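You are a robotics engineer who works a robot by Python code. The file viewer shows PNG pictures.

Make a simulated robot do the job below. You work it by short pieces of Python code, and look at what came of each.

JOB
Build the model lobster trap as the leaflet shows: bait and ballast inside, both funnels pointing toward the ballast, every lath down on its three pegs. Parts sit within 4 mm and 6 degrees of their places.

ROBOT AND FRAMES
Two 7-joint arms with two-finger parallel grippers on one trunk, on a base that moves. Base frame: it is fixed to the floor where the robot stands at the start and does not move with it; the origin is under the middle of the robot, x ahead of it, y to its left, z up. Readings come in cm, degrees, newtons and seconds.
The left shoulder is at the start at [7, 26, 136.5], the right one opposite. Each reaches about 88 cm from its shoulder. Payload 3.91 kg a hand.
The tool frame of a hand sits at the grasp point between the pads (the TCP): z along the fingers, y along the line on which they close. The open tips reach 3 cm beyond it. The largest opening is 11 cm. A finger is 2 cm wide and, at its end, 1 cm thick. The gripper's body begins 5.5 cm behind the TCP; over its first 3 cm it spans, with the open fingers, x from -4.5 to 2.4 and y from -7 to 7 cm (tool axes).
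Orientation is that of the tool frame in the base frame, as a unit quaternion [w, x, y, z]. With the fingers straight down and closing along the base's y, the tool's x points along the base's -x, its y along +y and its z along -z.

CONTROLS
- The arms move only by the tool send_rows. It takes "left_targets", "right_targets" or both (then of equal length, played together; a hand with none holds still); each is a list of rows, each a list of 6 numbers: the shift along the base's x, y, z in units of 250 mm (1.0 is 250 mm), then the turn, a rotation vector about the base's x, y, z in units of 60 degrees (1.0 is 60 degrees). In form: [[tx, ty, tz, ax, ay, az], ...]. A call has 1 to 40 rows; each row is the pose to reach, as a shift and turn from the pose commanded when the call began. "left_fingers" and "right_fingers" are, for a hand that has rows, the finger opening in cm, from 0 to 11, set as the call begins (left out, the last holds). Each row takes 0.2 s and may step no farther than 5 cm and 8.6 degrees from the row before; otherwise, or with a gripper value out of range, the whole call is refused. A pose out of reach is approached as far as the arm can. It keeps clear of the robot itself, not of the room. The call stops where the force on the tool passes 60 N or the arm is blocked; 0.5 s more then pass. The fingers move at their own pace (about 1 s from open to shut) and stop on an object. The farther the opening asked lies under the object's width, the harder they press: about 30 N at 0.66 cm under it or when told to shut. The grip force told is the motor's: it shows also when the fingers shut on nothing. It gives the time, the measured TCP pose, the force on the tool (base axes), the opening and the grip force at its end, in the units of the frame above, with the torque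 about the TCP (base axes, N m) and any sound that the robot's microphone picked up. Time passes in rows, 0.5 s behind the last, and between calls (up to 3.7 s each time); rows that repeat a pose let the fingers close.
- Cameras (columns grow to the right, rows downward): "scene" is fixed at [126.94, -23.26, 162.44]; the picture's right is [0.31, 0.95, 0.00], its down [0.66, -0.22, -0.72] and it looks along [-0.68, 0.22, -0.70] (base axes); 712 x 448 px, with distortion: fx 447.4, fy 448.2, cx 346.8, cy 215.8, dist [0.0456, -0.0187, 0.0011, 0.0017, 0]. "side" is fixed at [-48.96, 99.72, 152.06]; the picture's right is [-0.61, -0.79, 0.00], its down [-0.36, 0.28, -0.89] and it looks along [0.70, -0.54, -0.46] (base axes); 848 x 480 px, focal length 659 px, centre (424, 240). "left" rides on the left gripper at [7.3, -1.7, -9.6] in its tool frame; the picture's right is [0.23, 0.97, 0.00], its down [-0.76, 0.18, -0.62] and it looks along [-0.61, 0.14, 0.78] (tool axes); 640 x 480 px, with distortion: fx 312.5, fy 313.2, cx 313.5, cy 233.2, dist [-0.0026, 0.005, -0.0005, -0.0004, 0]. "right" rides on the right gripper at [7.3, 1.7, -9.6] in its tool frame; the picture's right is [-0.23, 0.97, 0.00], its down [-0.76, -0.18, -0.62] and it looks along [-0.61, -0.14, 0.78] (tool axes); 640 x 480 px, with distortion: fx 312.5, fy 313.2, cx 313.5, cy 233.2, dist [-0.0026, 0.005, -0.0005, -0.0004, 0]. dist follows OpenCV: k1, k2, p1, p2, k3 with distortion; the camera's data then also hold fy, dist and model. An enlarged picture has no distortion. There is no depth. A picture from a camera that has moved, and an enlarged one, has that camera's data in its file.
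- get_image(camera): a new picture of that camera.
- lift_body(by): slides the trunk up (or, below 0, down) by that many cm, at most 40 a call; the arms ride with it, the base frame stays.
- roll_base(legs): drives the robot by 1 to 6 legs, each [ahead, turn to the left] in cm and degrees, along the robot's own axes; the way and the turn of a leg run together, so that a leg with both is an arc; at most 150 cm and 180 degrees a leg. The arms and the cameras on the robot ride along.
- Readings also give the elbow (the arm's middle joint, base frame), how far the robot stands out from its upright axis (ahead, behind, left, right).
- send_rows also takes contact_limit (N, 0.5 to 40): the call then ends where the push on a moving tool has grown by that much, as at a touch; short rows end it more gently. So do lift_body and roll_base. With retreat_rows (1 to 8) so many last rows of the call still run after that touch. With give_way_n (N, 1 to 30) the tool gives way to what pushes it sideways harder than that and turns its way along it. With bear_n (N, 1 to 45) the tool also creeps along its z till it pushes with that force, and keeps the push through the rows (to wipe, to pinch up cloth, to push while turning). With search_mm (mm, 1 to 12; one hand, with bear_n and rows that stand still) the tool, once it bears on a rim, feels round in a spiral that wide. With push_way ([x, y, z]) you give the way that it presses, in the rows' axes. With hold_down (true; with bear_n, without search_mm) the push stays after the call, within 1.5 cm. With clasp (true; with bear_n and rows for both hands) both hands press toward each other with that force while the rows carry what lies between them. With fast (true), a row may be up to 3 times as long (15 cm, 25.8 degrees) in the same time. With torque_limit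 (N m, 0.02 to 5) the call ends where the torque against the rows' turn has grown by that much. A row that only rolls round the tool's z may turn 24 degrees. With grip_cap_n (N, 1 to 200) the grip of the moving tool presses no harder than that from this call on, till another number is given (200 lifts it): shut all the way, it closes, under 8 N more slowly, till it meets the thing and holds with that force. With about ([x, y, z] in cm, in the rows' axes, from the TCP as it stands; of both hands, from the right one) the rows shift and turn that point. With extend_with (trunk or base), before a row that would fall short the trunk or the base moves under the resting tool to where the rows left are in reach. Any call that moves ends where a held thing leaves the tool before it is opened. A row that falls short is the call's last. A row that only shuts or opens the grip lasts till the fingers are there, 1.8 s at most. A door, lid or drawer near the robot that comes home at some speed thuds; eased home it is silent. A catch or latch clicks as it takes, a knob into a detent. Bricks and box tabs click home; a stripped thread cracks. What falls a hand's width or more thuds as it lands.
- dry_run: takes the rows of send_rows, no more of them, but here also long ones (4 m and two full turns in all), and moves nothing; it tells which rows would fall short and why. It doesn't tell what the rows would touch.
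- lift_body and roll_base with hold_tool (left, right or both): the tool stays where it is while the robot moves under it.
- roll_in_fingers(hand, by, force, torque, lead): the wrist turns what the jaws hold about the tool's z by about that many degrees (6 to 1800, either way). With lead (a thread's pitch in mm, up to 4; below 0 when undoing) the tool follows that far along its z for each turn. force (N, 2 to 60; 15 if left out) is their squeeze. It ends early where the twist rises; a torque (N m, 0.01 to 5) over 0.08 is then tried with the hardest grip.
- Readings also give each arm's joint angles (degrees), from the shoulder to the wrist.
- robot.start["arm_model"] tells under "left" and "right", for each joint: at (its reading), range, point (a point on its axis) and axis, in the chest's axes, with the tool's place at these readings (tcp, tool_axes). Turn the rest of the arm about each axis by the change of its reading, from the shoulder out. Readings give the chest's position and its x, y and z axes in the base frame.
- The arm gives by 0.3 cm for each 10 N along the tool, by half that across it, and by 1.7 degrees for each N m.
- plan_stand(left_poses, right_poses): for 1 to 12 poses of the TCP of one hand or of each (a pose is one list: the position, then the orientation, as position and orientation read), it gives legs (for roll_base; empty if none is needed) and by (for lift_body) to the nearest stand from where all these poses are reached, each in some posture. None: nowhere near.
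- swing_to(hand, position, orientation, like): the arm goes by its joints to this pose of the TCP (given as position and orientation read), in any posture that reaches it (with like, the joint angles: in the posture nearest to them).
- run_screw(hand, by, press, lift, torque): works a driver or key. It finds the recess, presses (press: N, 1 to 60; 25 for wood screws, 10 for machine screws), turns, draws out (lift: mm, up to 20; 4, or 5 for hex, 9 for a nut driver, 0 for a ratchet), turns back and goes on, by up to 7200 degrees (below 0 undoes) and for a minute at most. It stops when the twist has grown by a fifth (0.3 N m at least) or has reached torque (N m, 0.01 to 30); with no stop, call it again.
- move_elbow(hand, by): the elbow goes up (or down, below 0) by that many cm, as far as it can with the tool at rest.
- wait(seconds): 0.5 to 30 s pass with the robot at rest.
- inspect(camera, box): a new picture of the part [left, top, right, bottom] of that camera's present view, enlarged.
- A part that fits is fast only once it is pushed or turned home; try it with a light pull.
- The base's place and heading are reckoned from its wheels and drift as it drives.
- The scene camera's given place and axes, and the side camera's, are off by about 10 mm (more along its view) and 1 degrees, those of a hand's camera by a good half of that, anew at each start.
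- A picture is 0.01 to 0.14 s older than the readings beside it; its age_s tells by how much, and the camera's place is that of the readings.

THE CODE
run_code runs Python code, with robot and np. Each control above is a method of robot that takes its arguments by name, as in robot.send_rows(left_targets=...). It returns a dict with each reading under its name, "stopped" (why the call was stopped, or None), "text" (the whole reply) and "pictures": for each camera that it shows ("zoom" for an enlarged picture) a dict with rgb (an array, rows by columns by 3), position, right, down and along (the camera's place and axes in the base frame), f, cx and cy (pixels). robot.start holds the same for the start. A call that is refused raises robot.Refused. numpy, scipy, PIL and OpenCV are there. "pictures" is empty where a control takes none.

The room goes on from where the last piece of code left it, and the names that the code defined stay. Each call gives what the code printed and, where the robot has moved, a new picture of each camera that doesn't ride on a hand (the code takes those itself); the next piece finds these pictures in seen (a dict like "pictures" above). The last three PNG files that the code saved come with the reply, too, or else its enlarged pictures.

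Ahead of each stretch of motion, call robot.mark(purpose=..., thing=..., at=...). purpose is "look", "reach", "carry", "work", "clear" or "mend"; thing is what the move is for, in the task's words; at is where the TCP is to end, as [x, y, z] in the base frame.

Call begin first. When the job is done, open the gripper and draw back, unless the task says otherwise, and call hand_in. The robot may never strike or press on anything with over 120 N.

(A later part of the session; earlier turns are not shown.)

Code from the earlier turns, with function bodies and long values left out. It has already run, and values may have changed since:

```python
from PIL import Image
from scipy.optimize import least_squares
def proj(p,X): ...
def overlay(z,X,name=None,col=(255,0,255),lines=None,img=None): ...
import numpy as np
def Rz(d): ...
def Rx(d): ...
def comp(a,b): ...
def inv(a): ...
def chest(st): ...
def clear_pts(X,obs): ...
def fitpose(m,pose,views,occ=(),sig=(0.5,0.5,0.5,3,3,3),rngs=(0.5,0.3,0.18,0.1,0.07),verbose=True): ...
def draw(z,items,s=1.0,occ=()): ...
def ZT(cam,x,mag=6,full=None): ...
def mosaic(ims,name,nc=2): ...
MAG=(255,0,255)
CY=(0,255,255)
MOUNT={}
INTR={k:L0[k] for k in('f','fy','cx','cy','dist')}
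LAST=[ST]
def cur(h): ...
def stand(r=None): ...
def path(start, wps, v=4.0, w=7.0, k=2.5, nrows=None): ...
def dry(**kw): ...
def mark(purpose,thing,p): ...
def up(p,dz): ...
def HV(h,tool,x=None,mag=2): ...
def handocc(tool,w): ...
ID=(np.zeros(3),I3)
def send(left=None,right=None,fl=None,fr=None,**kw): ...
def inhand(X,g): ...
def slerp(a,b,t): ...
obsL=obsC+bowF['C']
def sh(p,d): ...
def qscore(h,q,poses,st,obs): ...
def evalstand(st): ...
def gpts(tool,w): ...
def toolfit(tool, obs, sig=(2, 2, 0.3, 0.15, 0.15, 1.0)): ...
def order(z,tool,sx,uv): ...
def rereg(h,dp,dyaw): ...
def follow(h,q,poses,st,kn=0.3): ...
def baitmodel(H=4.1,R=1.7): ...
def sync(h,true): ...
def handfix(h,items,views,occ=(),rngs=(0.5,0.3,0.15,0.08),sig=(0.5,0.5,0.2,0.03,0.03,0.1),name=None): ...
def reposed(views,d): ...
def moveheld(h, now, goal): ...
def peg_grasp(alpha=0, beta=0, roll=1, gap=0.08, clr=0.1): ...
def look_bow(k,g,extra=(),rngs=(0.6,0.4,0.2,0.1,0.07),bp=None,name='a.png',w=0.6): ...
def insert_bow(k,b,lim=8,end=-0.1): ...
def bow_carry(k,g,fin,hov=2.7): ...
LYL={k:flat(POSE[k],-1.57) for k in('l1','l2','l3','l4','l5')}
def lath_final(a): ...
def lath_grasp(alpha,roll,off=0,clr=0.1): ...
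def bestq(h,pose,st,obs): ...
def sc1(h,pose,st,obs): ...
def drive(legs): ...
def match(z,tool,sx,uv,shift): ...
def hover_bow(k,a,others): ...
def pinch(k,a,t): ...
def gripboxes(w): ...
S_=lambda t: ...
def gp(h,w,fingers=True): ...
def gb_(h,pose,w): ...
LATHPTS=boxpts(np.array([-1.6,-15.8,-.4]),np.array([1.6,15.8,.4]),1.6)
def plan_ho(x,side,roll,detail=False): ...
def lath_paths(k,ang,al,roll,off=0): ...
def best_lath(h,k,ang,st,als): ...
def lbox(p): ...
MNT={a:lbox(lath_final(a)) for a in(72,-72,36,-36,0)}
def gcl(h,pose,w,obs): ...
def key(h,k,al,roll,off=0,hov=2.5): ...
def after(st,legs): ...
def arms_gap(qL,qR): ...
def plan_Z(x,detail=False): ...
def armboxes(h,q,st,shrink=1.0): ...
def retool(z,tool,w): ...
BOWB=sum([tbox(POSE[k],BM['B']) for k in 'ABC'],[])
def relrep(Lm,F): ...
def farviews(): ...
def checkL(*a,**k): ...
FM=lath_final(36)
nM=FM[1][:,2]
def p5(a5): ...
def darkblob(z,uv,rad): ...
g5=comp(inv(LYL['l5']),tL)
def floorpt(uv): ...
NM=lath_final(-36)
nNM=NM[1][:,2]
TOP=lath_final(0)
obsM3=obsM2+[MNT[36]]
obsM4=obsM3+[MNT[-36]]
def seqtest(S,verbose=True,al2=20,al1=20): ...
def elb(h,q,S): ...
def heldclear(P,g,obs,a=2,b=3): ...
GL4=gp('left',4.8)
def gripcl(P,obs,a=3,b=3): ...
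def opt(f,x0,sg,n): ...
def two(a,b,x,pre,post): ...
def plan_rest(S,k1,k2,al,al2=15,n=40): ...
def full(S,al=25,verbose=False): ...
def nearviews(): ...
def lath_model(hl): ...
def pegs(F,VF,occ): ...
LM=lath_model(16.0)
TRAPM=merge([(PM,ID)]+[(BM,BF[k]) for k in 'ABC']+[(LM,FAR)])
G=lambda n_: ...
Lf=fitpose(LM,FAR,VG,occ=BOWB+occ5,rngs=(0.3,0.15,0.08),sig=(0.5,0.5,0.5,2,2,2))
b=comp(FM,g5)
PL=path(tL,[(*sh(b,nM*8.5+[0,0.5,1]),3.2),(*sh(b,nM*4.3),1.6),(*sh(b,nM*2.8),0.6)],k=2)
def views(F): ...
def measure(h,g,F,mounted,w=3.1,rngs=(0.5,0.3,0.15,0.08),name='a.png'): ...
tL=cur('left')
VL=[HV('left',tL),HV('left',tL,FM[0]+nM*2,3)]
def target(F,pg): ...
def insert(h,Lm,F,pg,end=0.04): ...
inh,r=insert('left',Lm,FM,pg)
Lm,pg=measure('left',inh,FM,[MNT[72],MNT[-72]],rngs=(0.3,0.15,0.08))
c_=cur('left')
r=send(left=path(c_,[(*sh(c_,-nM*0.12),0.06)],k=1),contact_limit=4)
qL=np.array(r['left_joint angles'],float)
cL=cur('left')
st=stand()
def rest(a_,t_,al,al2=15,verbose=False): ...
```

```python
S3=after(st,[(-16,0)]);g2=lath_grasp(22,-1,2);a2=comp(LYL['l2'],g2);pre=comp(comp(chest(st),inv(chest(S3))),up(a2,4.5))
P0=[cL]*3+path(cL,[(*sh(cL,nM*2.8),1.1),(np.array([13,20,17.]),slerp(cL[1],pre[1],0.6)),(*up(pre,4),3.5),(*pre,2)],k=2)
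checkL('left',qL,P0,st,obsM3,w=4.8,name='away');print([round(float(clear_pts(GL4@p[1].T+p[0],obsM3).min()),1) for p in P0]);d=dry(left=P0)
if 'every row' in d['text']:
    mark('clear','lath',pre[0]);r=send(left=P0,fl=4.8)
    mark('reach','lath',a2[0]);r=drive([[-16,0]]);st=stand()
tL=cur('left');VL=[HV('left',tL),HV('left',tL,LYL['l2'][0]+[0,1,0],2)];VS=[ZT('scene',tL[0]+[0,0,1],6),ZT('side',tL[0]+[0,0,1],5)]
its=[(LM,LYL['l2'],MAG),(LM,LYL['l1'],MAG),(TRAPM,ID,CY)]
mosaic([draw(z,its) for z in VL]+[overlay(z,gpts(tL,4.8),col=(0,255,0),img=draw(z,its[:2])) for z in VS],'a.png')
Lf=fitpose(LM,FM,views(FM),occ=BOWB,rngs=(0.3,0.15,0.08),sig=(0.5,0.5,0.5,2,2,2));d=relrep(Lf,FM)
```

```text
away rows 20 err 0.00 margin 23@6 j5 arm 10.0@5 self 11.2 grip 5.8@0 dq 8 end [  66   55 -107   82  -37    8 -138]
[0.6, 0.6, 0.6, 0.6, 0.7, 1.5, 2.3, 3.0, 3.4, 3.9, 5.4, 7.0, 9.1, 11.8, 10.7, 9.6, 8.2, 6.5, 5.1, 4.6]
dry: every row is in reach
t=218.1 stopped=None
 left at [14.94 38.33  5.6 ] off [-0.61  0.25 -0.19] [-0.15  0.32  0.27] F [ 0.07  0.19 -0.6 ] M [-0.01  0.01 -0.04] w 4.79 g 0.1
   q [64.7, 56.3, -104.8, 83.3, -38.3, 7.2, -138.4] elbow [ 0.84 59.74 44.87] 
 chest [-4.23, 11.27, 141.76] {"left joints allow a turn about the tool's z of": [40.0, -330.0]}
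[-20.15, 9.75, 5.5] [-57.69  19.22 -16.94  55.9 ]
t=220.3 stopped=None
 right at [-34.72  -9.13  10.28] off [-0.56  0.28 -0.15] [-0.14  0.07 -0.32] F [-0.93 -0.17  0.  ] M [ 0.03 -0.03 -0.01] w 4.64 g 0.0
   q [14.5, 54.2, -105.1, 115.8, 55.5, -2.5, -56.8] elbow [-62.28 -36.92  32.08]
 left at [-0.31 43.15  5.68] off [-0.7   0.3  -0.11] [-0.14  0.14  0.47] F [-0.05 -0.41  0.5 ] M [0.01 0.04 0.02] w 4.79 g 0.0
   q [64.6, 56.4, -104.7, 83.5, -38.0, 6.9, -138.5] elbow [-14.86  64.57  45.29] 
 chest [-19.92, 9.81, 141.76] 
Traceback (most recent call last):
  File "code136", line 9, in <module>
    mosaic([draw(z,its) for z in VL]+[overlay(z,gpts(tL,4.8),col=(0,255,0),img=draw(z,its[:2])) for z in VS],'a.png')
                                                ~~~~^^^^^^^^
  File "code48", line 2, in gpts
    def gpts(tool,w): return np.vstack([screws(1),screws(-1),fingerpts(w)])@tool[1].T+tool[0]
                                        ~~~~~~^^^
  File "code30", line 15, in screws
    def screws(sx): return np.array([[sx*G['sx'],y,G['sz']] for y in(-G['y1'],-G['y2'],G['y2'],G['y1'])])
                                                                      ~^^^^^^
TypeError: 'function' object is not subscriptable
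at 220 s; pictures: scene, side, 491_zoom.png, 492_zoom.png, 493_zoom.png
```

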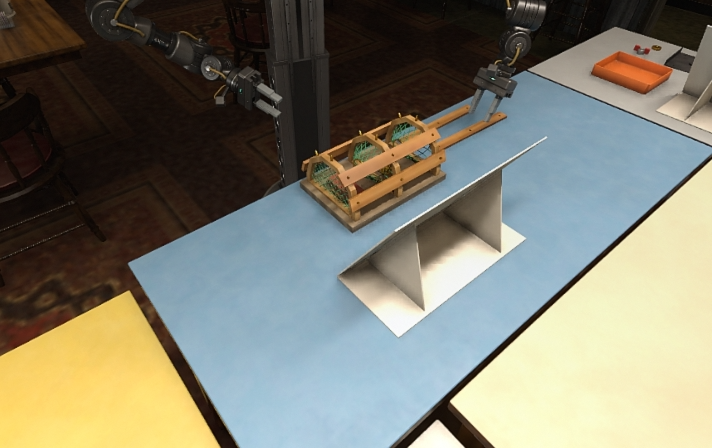

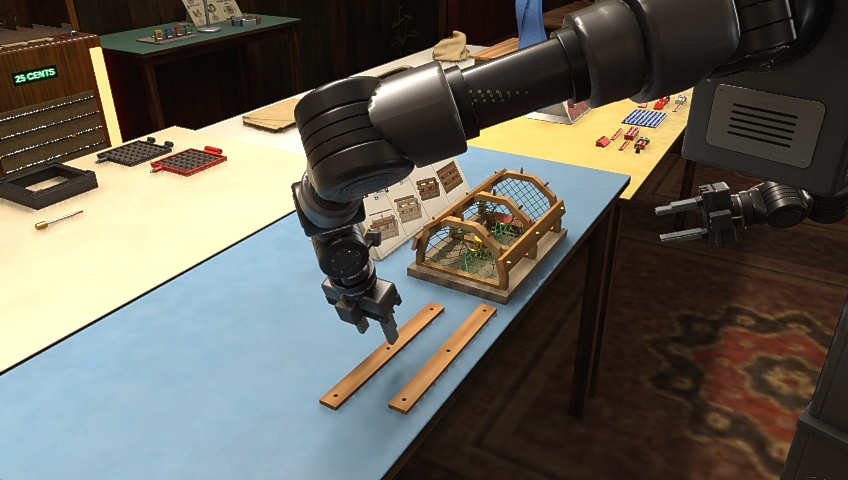

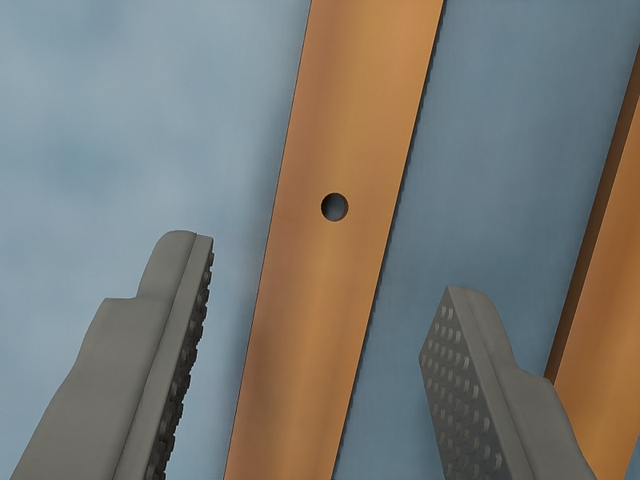

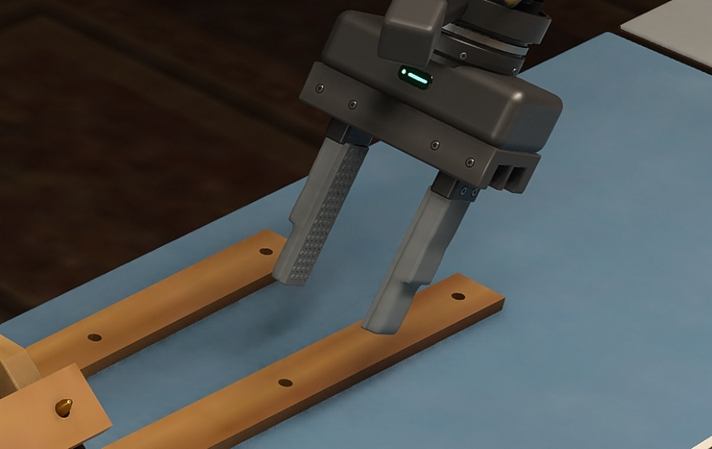

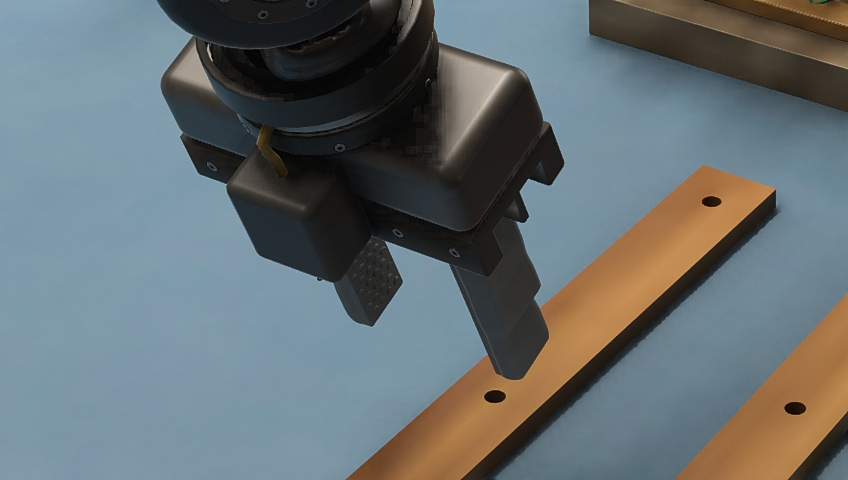

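```python
def tcam(h): cp=MOUNT[h];return dict(INTR,position=cp[0],right=cp[1][:,0],down=cp[1][:,1],along=cp[1][:,2])
uvL=(np.array([(43,679),(372,715),(1017,786),(1237,812)])+0.5)/2-0.5;uvR=np.array([(107,360),(185,350),(401,319),(504,304)],float)
def sres(x):
    X=np.array([[x[0],y,x[3]] for y in(-x[1],-x[2],x[2],x[1])]);return np.r_[(proj(tcam('left'),X)-uvL).ravel(),(proj(tcam('right'),X)-uvR).ravel()]
s=least_squares(sres,[2.3,4.5,2.7,-6.2]);print(np.round(s.x,3),np.round(s.fun,1));G=dict(sx=s.x[0],y1=s.x[1],y2=s.x[2],sz=s.x[3])
t1=toolfit(tL,[match(VS[0],tL,1,[(319.5,88.5),(352.5,104),(435,145),(470.5,162)],np.array([0,0])),match(VS[1],tL,-1,[(211.5,167),(398,233.5),(454,253)],np.array([0,0]))],sig=(2,2,1,0.7,0.7,1.0))
t2=handfix('left',[(LM,LYL['l2']),(LM,LYL['l1'])],VL,rngs=(0.6,0.4,0.2,0.1),sig=(0.7,0.7,0.5,0.5,0.5,0.7))
mosaic([draw(retool(z,t2,4.8),its) for z in VL]+[overlay(z,gpts(t1,4.8),col=(0,255,0),img=draw(z,its[:2])) for z in VS],'a.png')
Lf=fitpose(LM,FM,views(FM),occ=BOWB,rngs=(0.3,0.15,0.08),sig=(0.5,0.5,0.5,2,2,2));d=relrep(Lf,FM)
```

```text
[ 2.35  4.59  2.52 -6.43] [ 0.   0.1  0.2  0.1 -0.1  0.3 -0.1 -0.   0.2  0.3 -0.3 -0.7  0.  -0.4  0.2 -0. ]
tool d [ 0.2  -0.03 -0.25 -0.33  0.15  0.47] rms 0.28069754899293525
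fit d [-0.12  0.05  0.22  0.11 -0.46 -0.22] sd [0.01 0.02 0.03 0.2  0.25 0.07] inl ['271/274', '171/171']
left true-cmd [ 0.15 -0.02 -0.27] [-0.11  0.46  0.22]
fit d [ 0.05  0.01 -0.   -0.    0.09 -0.14] sd [0.   0.01 0.   0.02 0.12 0.02] inl ['220/261', '207/240', '300/324', '249/269']
lath in final frame: centre (w,len,n) [0.04 0.01 0.03] rot [ 0.08  0.09 -0.11] 
 holes [[0.02, 0.01, 0.01], [0.04, 0.01, 0.03], [0.07, 0.01, 0.05]]
at 220 s; pictures: a.png
```

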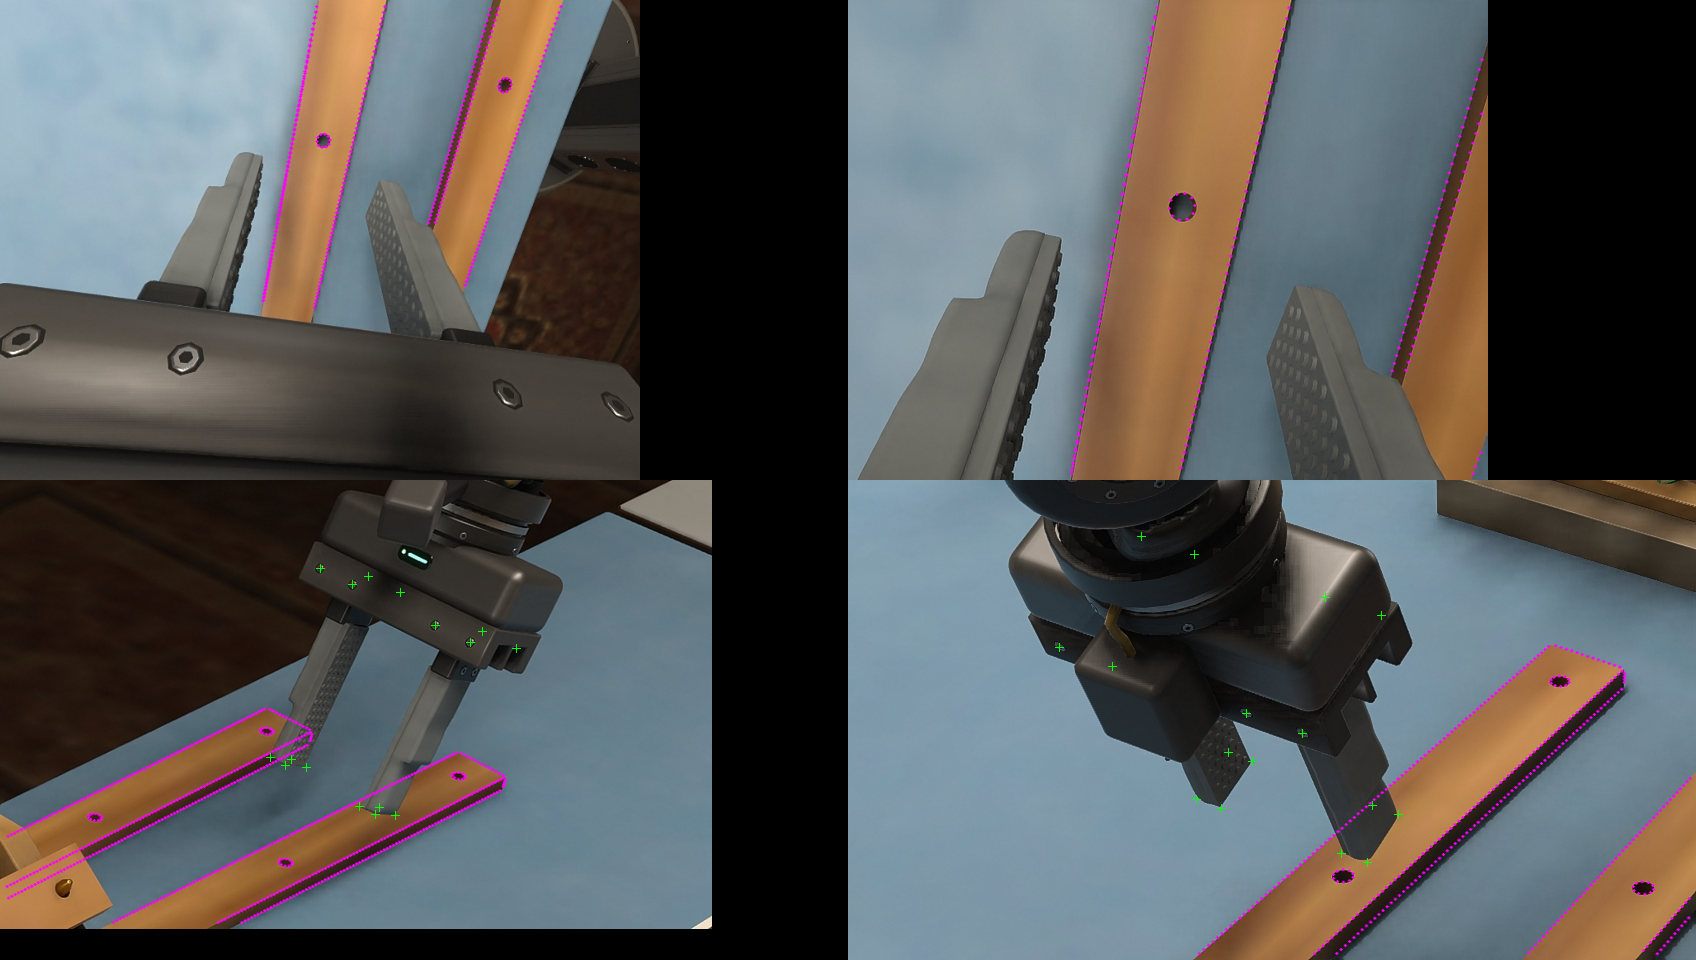

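```python
sync('left',((t1[0]+t2[0])/2,slerp(t1[1],t2[1],0.5)));tL=cur('left');qL=np.array(LAST[0]['left_joint angles'],float)
Pd=path(tL,[(*up(a2,1),1.0),(*a2,0.5)],k=1)
b=comp(NM,g2)
def toNM(a,b): return path(a,[(*up(a,1.5),1),(np.array([-0.5,41,15.]),slerp(a[1],b[1],0.1),3.5),(np.array([-3,31,20.]),slerp(a[1],b[1],0.3)),(np.array([-7,11,19.5]),slerp(a[1],b[1],0.8)),(*sh(b,nNM*4.6),2.5),(*sh(b,nNM*2.8),0.7)],k=2)
P=toNM(a2,b);q=checkL('left',qL,Pd,st,obsM3,w=4.8,name='down');checkL('left',q,P+[b],st,obsM3,w=3.2,name='near mid')
print([round(float(clear_pts(inhand(LATHPTS,g2)@p[1].T+p[0],obsM3[1:]).min()),1) for p in P])
d=dry(left=Pd+P+[b])
if 'every row' in d['text']:
    r=send(left=Pd,contact_limit=6)
    if not r['stopped']: r=send(left=[cur('left')]*2,fl=0)
tL=cur('left');VL=[HV('left',tL),HV('left',tL,LYL['l2'][0]+[0,1,0],2)]
mosaic([draw(z,[(LM,LYL['l2'],MAG)]) for z in VL],'a.png')
```

```text
down rows 7 err 0.00 margin 31@6 j7 arm 13.0@6 self 18.0 grip 6.7@6 dq 3 end [  60   51 -106   74  -34   10 -141]
near mid rows 23 err 0.00 margin 21@17 j5 arm 12.2@22 self 10.2 grip 6.8@22 dq 11 end [  72    7 -112   96  -44  -58  -98]
[7.3, 7.3, 7.2, 7.9, 8.1, 6.8, 4.9, 2.4, 2.9, 3.8, 4.1, 4.4, 4.5, 4.3, 4.0, 3.6, 3.4, 3.1, 2.6, 2.0, 1.5, 1.3]
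dry: every row is in reach
t=222.5 stopped=None
 left at [-0.77 43.16  1.38] off [-1.03  0.36  0.09] [ 0.19 -0.07 -0.07] F [-0.02 -0.32  0.1 ] M [0.02 0.02 0.02] w 4.79 g 0.1
   q [59.9, 52.7, -105.4, 77.0, -33.7, 7.9, -141.1] elbow [-14.64  62.94  42.55] 
 chest [-20.17, 9.81, 141.85] {"left joints allow a turn about the tool's z of": [50.0, -350.0]}
t=223.5 stopped=None
 left at [-0.77 43.16  1.38] off [-1.03  0.36  0.09] [ 0.25 -0.17 -0.06] F [-0.04 -0.63  0.9 ] M [ 0.02 -0.04  0.03] w 3.11 g 29.8
   q [59.9, 52.7, -105.4, 76.9, -33.7, 7.9, -141.1] elbow [-14.64  62.94  42.55] 
 chest [-20.19, 9.8, 141.85] {'left_mean force': [0.12, -0.42, 0.5], 'right_mean force': [-0.05, 0.2, 0.05], "left joints allow a turn about the tool's z of": [50.0, -350.0]}
at 224 s; pictures: scene, side, a.png
```

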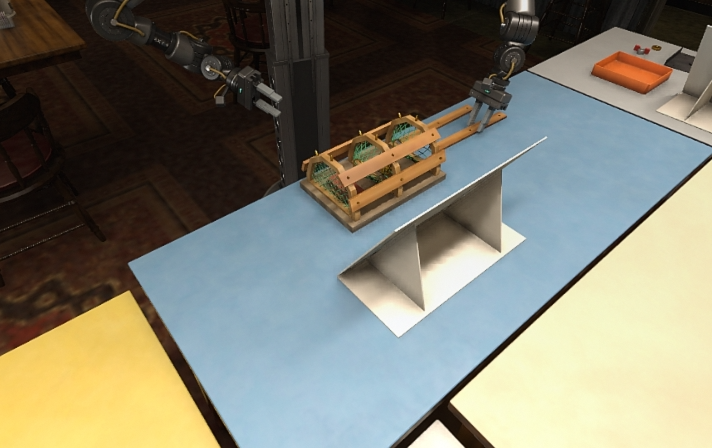

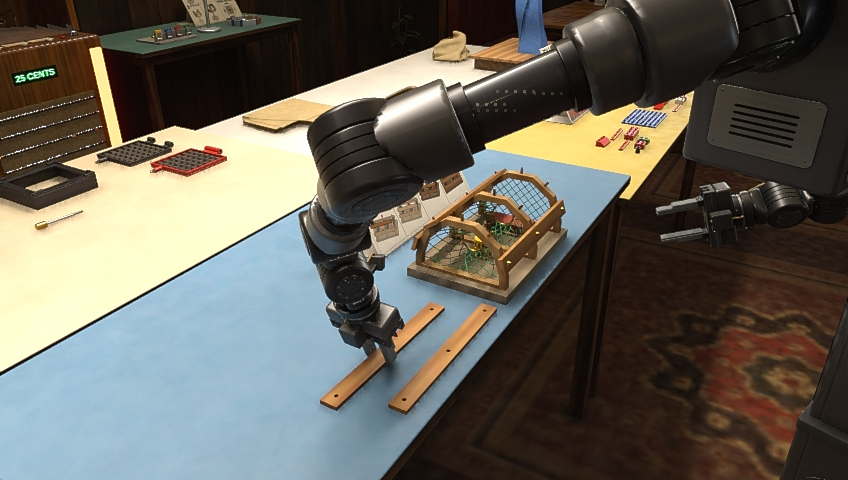

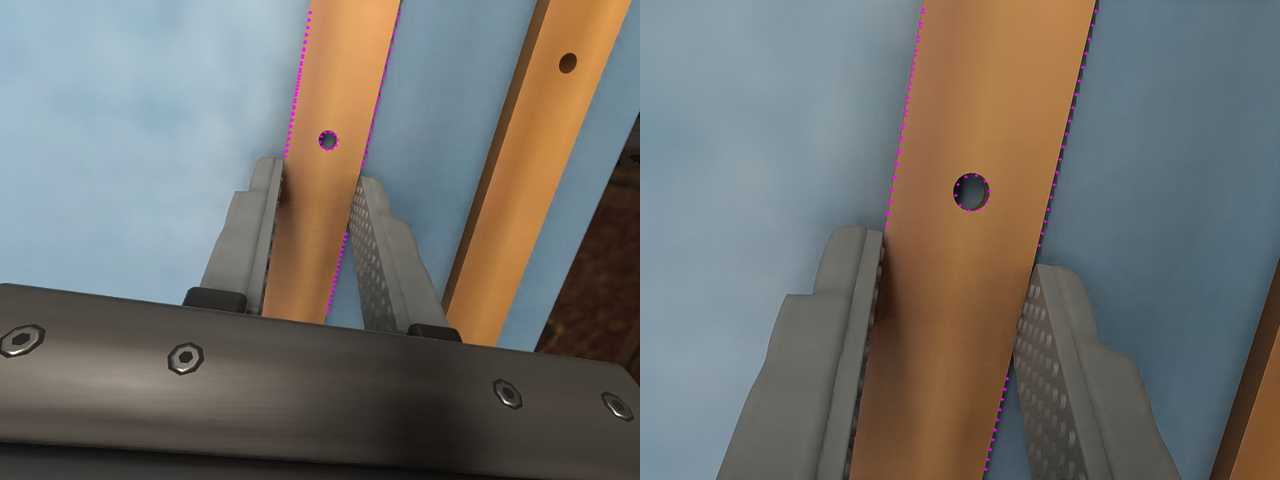

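```python
g2=comp(inv(LYL['l2']),tL);b=comp(NM,g2);qL=np.array(LAST[0]['left_joint angles'],float)
P=path(tL,[(*up(tL,1.5),1),(np.array([-0.5,42.3,17.5]),slerp(tL[1],b[1],0.1),3.5),(np.array([-3,32,21.5]),slerp(tL[1],b[1],0.3)),(np.array([-7.5,11,20.3]),slerp(tL[1],b[1],0.8),3.5),(*sh(b,nNM*4.8),2.3),(*sh(b,nNM*2.8),0.7)],k=2)
checkL('left',qL,P+[b],st,obsM3,w=3.2,name='near mid');cl=[round(float(clear_pts(inhand(LATHPTS,g2)@p[1].T+p[0],obsM3[1:]).min()),1) for p in P];print(cl)
d=dry(left=P+[b])
if 'every row' in d['text'] and min(cl[:-6])>3.4:
    mark('carry','lath',b[0]);r=send(left=P)
    Lm,pg=measure('left',g2,NM,[MNT[72],MNT[-72],MNT[36]])
    tL=cur('left');VL=[HV('left',tL),HV('left',tL,NM[0]+nNM*2,3)];mosaic([draw(z,[(LM,Lm,MAG)]) for z in VL],'b.png')
```

```text
near mid rows 25 err 0.00 margin 19@18 j5 arm 12.2@24 self 10.2 grip 6.8@24 dq 11 end [  73    7 -113   96  -44  -57  -97]
[7.3, 7.3, 7.4, 8.5, 8.7, 8.3, 7.7, 5.6, 4.2, 4.9, 5.2, 5.3, 5.5, 5.5, 5.3, 5.1, 4.6, 4.1, 3.7, 3.2, 2.7, 2.0, 1.5, 1.3]
dry: every row is in reach
t=228.7 stopped=None
 left at [-10.25   3.53  15.23] off [-1.11  0.41  0.15] [-0.07 -0.14 -0.04] F [-0.43  0.28 -1.  ] M [0.04 0.02 0.01] w 3.11 g 29.6
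   q [73.0, 5.0, -109.0, 101.8, -58.1, -61.0, -84.3] elbow [-9.11 31.86 43.63] 
 chest [-20.18, 9.78, 141.8] {"left joints allow a turn about the tool's z of": [120.0, -360.0]}
fit d [-0.3  -0.03  0.04 -0.35  0.15 -0.28] sd [0.01 0.02 0.01 0.04 0.12 0.05] inl ['245/256', '191/222', '149/159', '112/123']
lath in final frame: centre (w,len,n) [-0.22 -0.03  3.  ] rot [-0.45  0.15 -0.02] 
 holes [[-0.23, -0.03, 3.11], [-0.22, -0.03, 3.0], [-0.22, -0.03, 2.89]]
peg tips off (w,len,n) C,B,A [[-0.0, -0.0, 0.05], [-0.01, 0.02, 0.03], [0.02, 0.03, 0.02]]
at 229 s; pictures: scene, side, a.png, b.png
```

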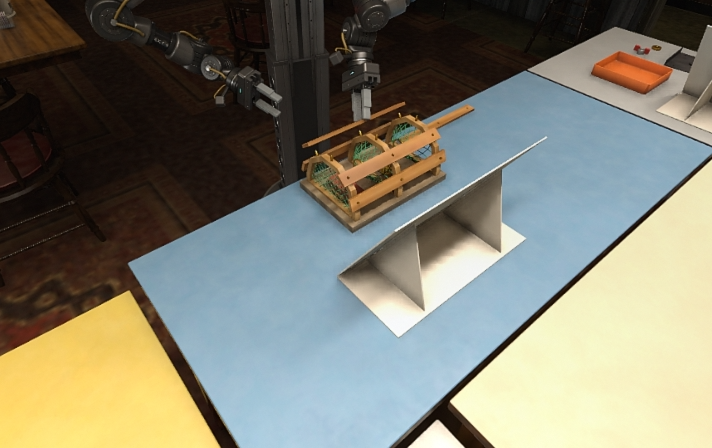

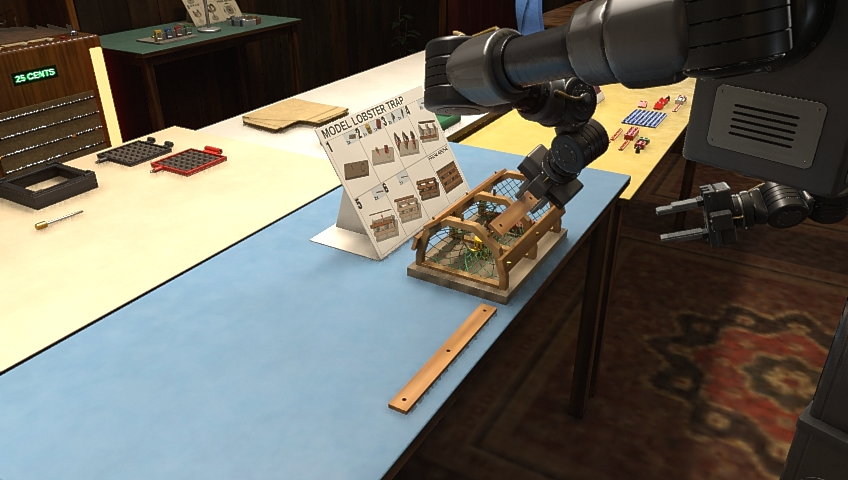

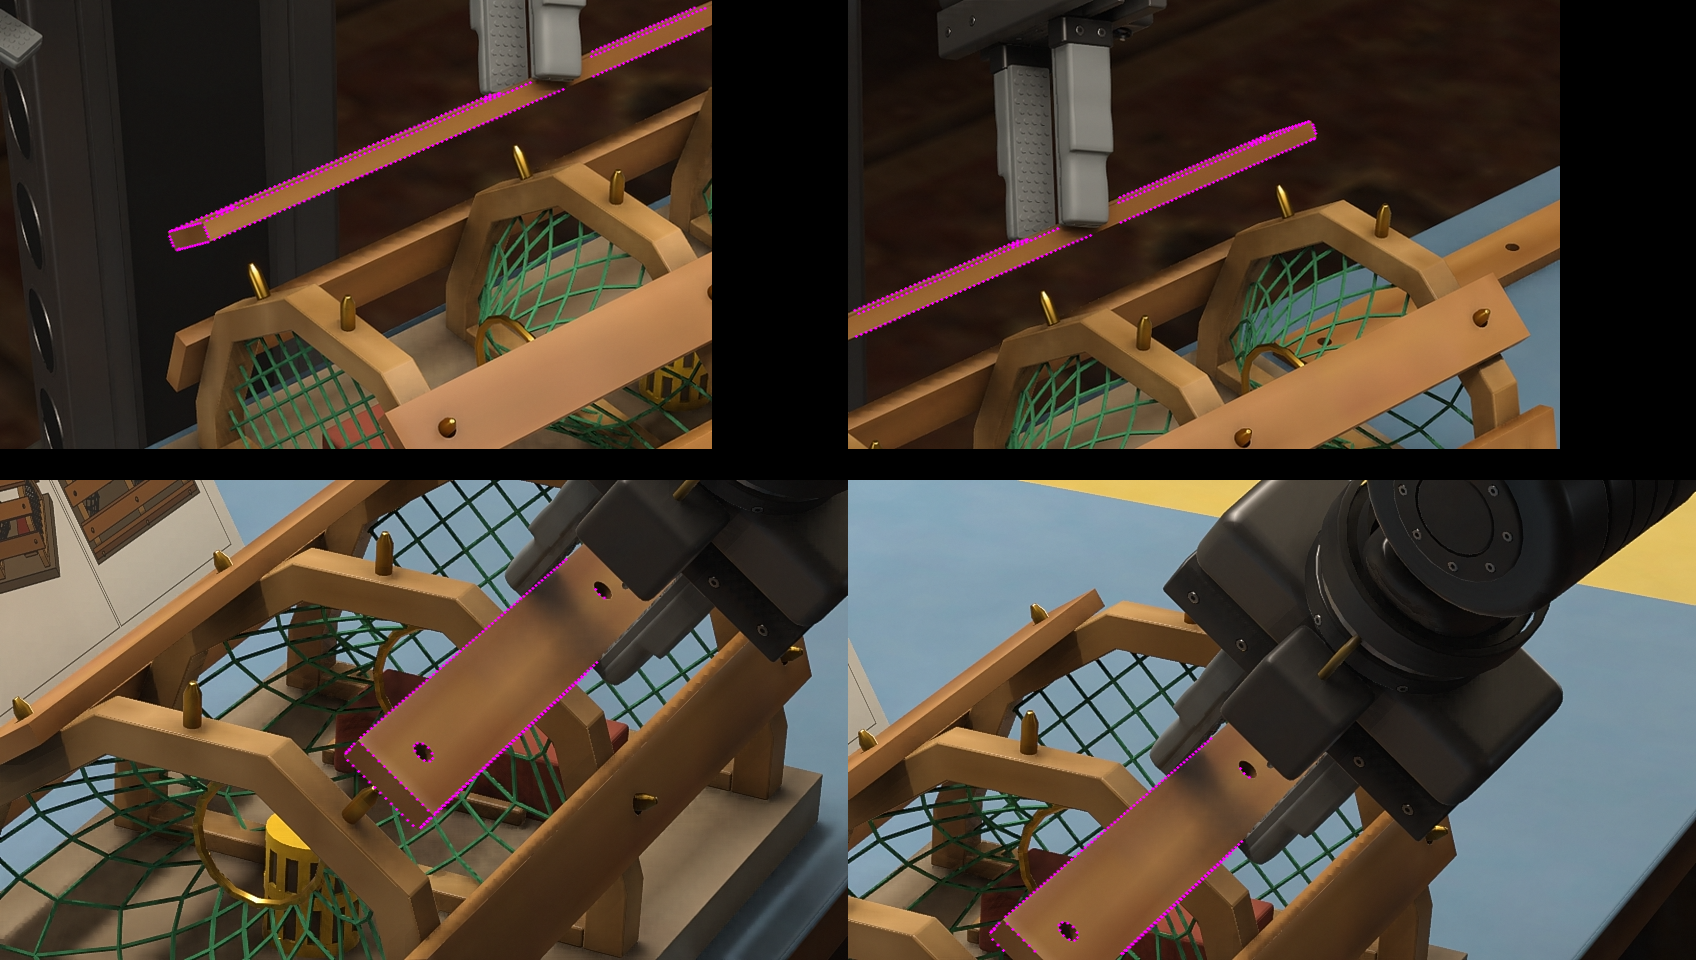

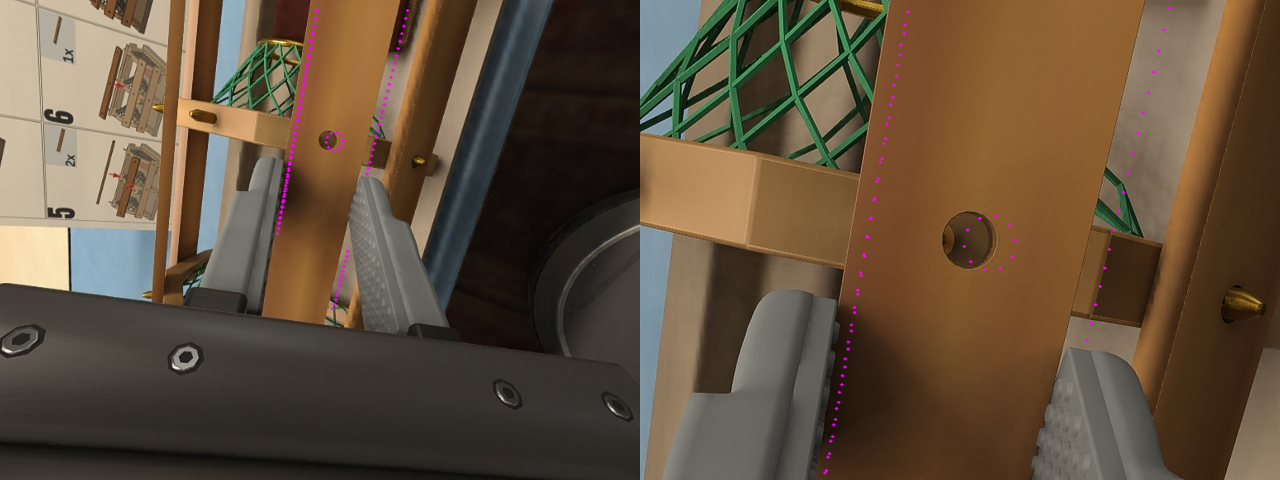

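```python
inh,r=insert('left',Lm,NM,pg)
Lm,pg=measure('left',inh,NM,[MNT[72],MNT[-72],MNT[36]],rngs=(0.3,0.15,0.08))
tL=cur('left');Image.fromarray(HV('left',tL,NM[0],3)['rgb']).save('b.png')
```

```text
t=232.6 stopped=None
 left at [-8.37  3.57 12.99] off [-1.11  0.42  0.14] [ 0.   -0.26 -0.06] F [0.48 0.13 0.1 ] M [-0.04  0.01 -0.03] w 3.11 g 30.1
   q [73.4, 5.7, -113.9, 97.4, -46.3, -58.6, -92.9] elbow [-9.16 32.61 43.91] 
 chest [-20.18, 9.78, 141.8] {"left joints allow a turn about the tool's z of": [110.0, -300.0]}
fit d [ 0.02  0.03 -0.01  0.06 -0.19 -0.12] sd [0.01 0.02 0.01 0.05 0.13 0.06] inl ['222/235', '205/226', '135/150', '66/71']
lath in final frame: centre (w,len,n) [0.02 0.04 0.06] rot [-0.09 -0.19 -0.18] 
 holes [[-0.03, 0.04, 0.08], [0.02, 0.04, 0.06], [0.06, 0.04, 0.04]]
peg tips off (w,len,n) C,B,A [[-0.01, 0.01, 0.05], [-0.01, 0.02, 0.02], [0.01, 0.02, 0.0]]
at 233 s; pictures: scene, side, a.png, b.png
```

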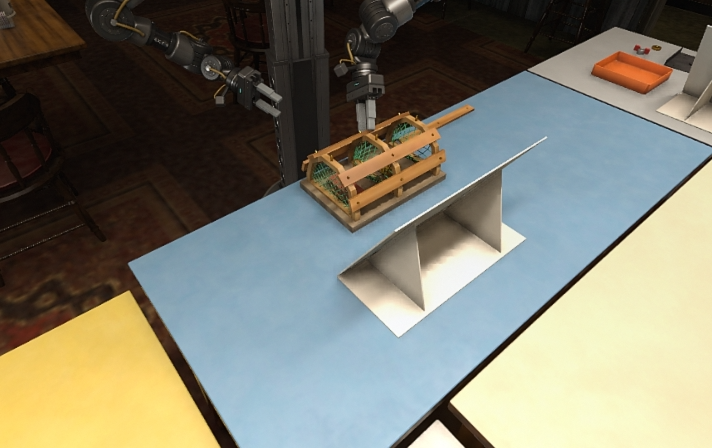

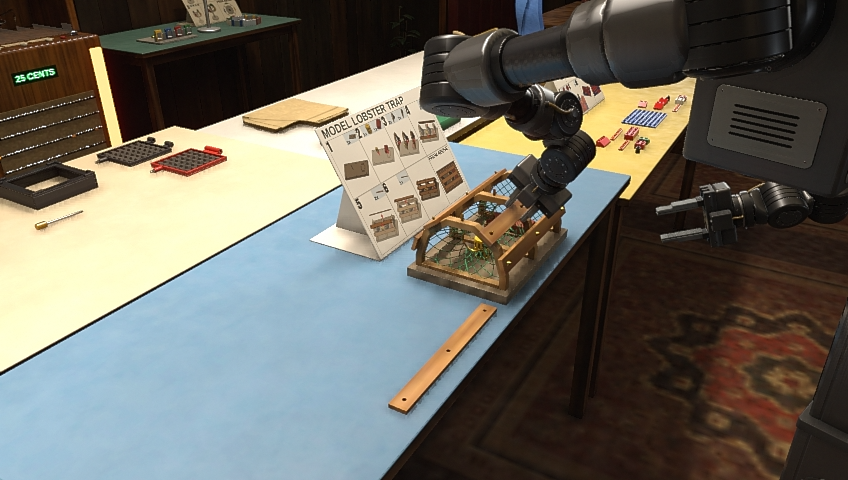

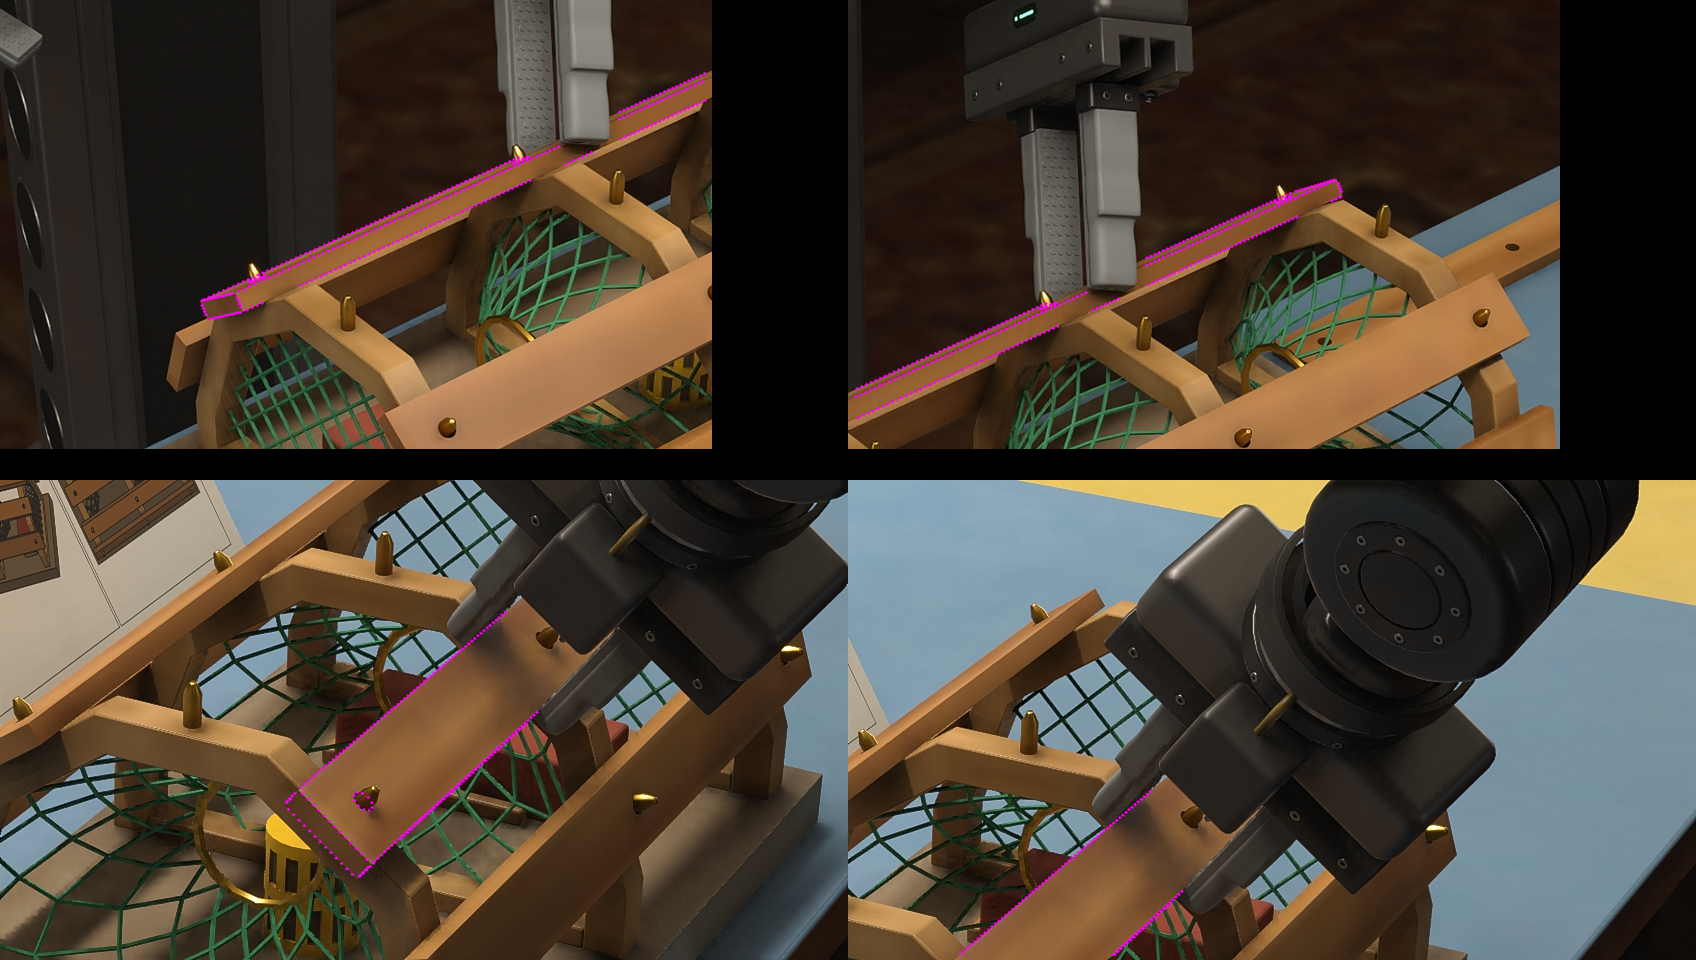

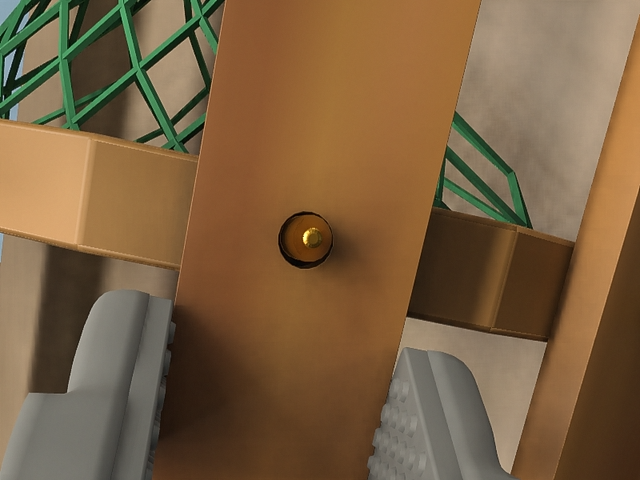

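```python
c_=cur('left');mark('work','lath',c_[0]-nNM*0.12)
r=send(left=path(c_,[(*sh(c_,-nNM*0.12),0.06)],k=1),contact_limit=4)
qL=np.array(r['left_joint angles'],float);cL=cur('left')
MNT={a:lbox(lath_final(a)) for a in(72,-72,36,-36,0)};obsM4=obsL+[MNT[a] for a in(72,-72,36,-36)]
g1=lath_grasp(16,-1,2);a1=comp(LYL['l1'],g1);c2=sh(cL,nNM*2.8)
Pa=[cL]*3+path(cL,[(*c2,1.1)],k=1)
Pb=path(c2,[(np.array([-9.5,10,20.]),slerp(cL[1],a1[1],0.4),3),(np.array([-8.5,27,18.]),slerp(cL[1],a1[1],0.9)),(*up(a1,8),3.5),(*up(a1,3.5),1.8)],k=2)
q=checkL('left',qL,Pa+Pb,st,obsM4,w=4.8,name='to l1');cl=[round(float(clear_pts(GL4@p[1].T+p[0],obsM4).min()),1) for p in Pb];print(cl)
b=comp(TOP,g1)
def toTop(a,b): return path(a,[(*up(a,1.5),1),(np.array([-7.5,a[0][1]+2,18.]),slerp(a[1],b[1],0.3),3.5),(np.array([-4,29,22.3]),b[1]),(*sh(b,[-0.3,3,6.3]),3.5),(*up(b,4.2),1.8),(*up(b,2.8),0.7)],k=2)
Pt=toTop(a1,b);checkL('left',q,[a1]+Pt+[b],st,obsM4,w=3.2,name='top');print([round(float(clear_pts(inhand(LATHPTS,g1)@p[1].T+p[0],obsM4[1:]).min()),1) for p in Pt])
d=dry(left=Pa+Pb+[a1])
if 'every row' in d['text'] and min(cl[3:])>3:
    mark('clear','lath',c2[0]);r=send(left=Pa,fl=4.8)
    mark('reach','lath',a1[0]);r=send(left=Pb)
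    tL=cur('left');VL=[HV('left',tL),HV('left',tL,LYL['l1'][0]+[0,1,0],2)];VS=[ZT('scene',tL[0]+[0,0,2],6),ZT('side',tL[0]+[0,0,2],5)]
    its=[(LM,LYL['l1'],MAG),(TRAPM,ID,CY)]
    mosaic([draw(z,its) for z in VL]+[overlay(z,gpts(tL,4.8),col=(0,255,0),img=draw(z,its[:1])) for z in VS],'a.png')
```

```text
t=233.5 stopped=None
 left at [-8.34  3.53 12.99] off [-1.15  0.39  0.23] [-0.12 -0.33  0.26] F [-1.78  0.39  2.6 ] M [ 0.01  0.01 -0.09] w 3.11 g 30.1
   q [73.2, 5.6, -113.6, 97.2, -46.7, -58.5, -92.6] elbow [-8.76 32.28 43.56] 
 chest [-20.17, 9.88, 141.67] {"left joints allow a turn about the tool's z of": [110.0, -300.0]}
to l1 rows 23 err 0.00 margin 17@10 j5 arm 12.0@2 self 10.3 grip 5.7@0 dq 7 end [  61   55 -104  102  -41  -15 -125]
[2.4, 3.5, 5.0, 5.7, 5.6, 5.3, 6.3, 8.7, 11.2, 13.1, 11.1, 9.0, 7.1, 5.4, 4.1, 3.6]
top rows 24 err 0.00 margin 19@14 j5 arm 13.3@23 self 10.6 grip 7.3@0 dq 7 end [  78    4 -101   62  -59   -1 -105]
[2.8, 2.8, 3.3, 4.0, 4.5, 4.9, 4.9, 4.7, 5.2, 5.6, 5.7, 5.5, 5.3, 5.1, 5.0, 4.9, 4.5, 3.7, 2.8, 2.0, 1.5, 1.3]
dry: every row is in reach
t=235.5 stopped=None
 left at [-9.91  3.48 15.26] off [-1.07  0.33  0.24] [-0.12 -0.37  0.19] F [-0.43  0.28  0.5 ] M [ 0.01  0.01 -0.03] w 4.79 g 0.1
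   q [72.8, 4.9, -108.6, 101.2, -59.0, -60.9, -84.2] elbow [-8.87 32.18 43.64] 
 chest [-20.12, 9.89, 141.66] {"left joints allow a turn about the tool's z of": [120.0, -360.0]}
t=239.3 stopped=None
 left at [-9.89 38.35  4.93] off [-1.01  0.4   0.14] [ 0.22 -0.19 -0.19] F [-0.24  0.2   0.7 ] M [-0.    0.04 -0.01] w 4.79 g 0.0
   q [59.4, 55.8, -102.6, 103.9, -41.4, -16.4, -125.5] elbow [-15.99  64.54  43.22] 
 chest [-20.13, 9.9, 141.75] {"left joints allow a turn about the tool's z of": [50.0, -310.0]}
at 239 s; pictures: scene, side, a.png
```

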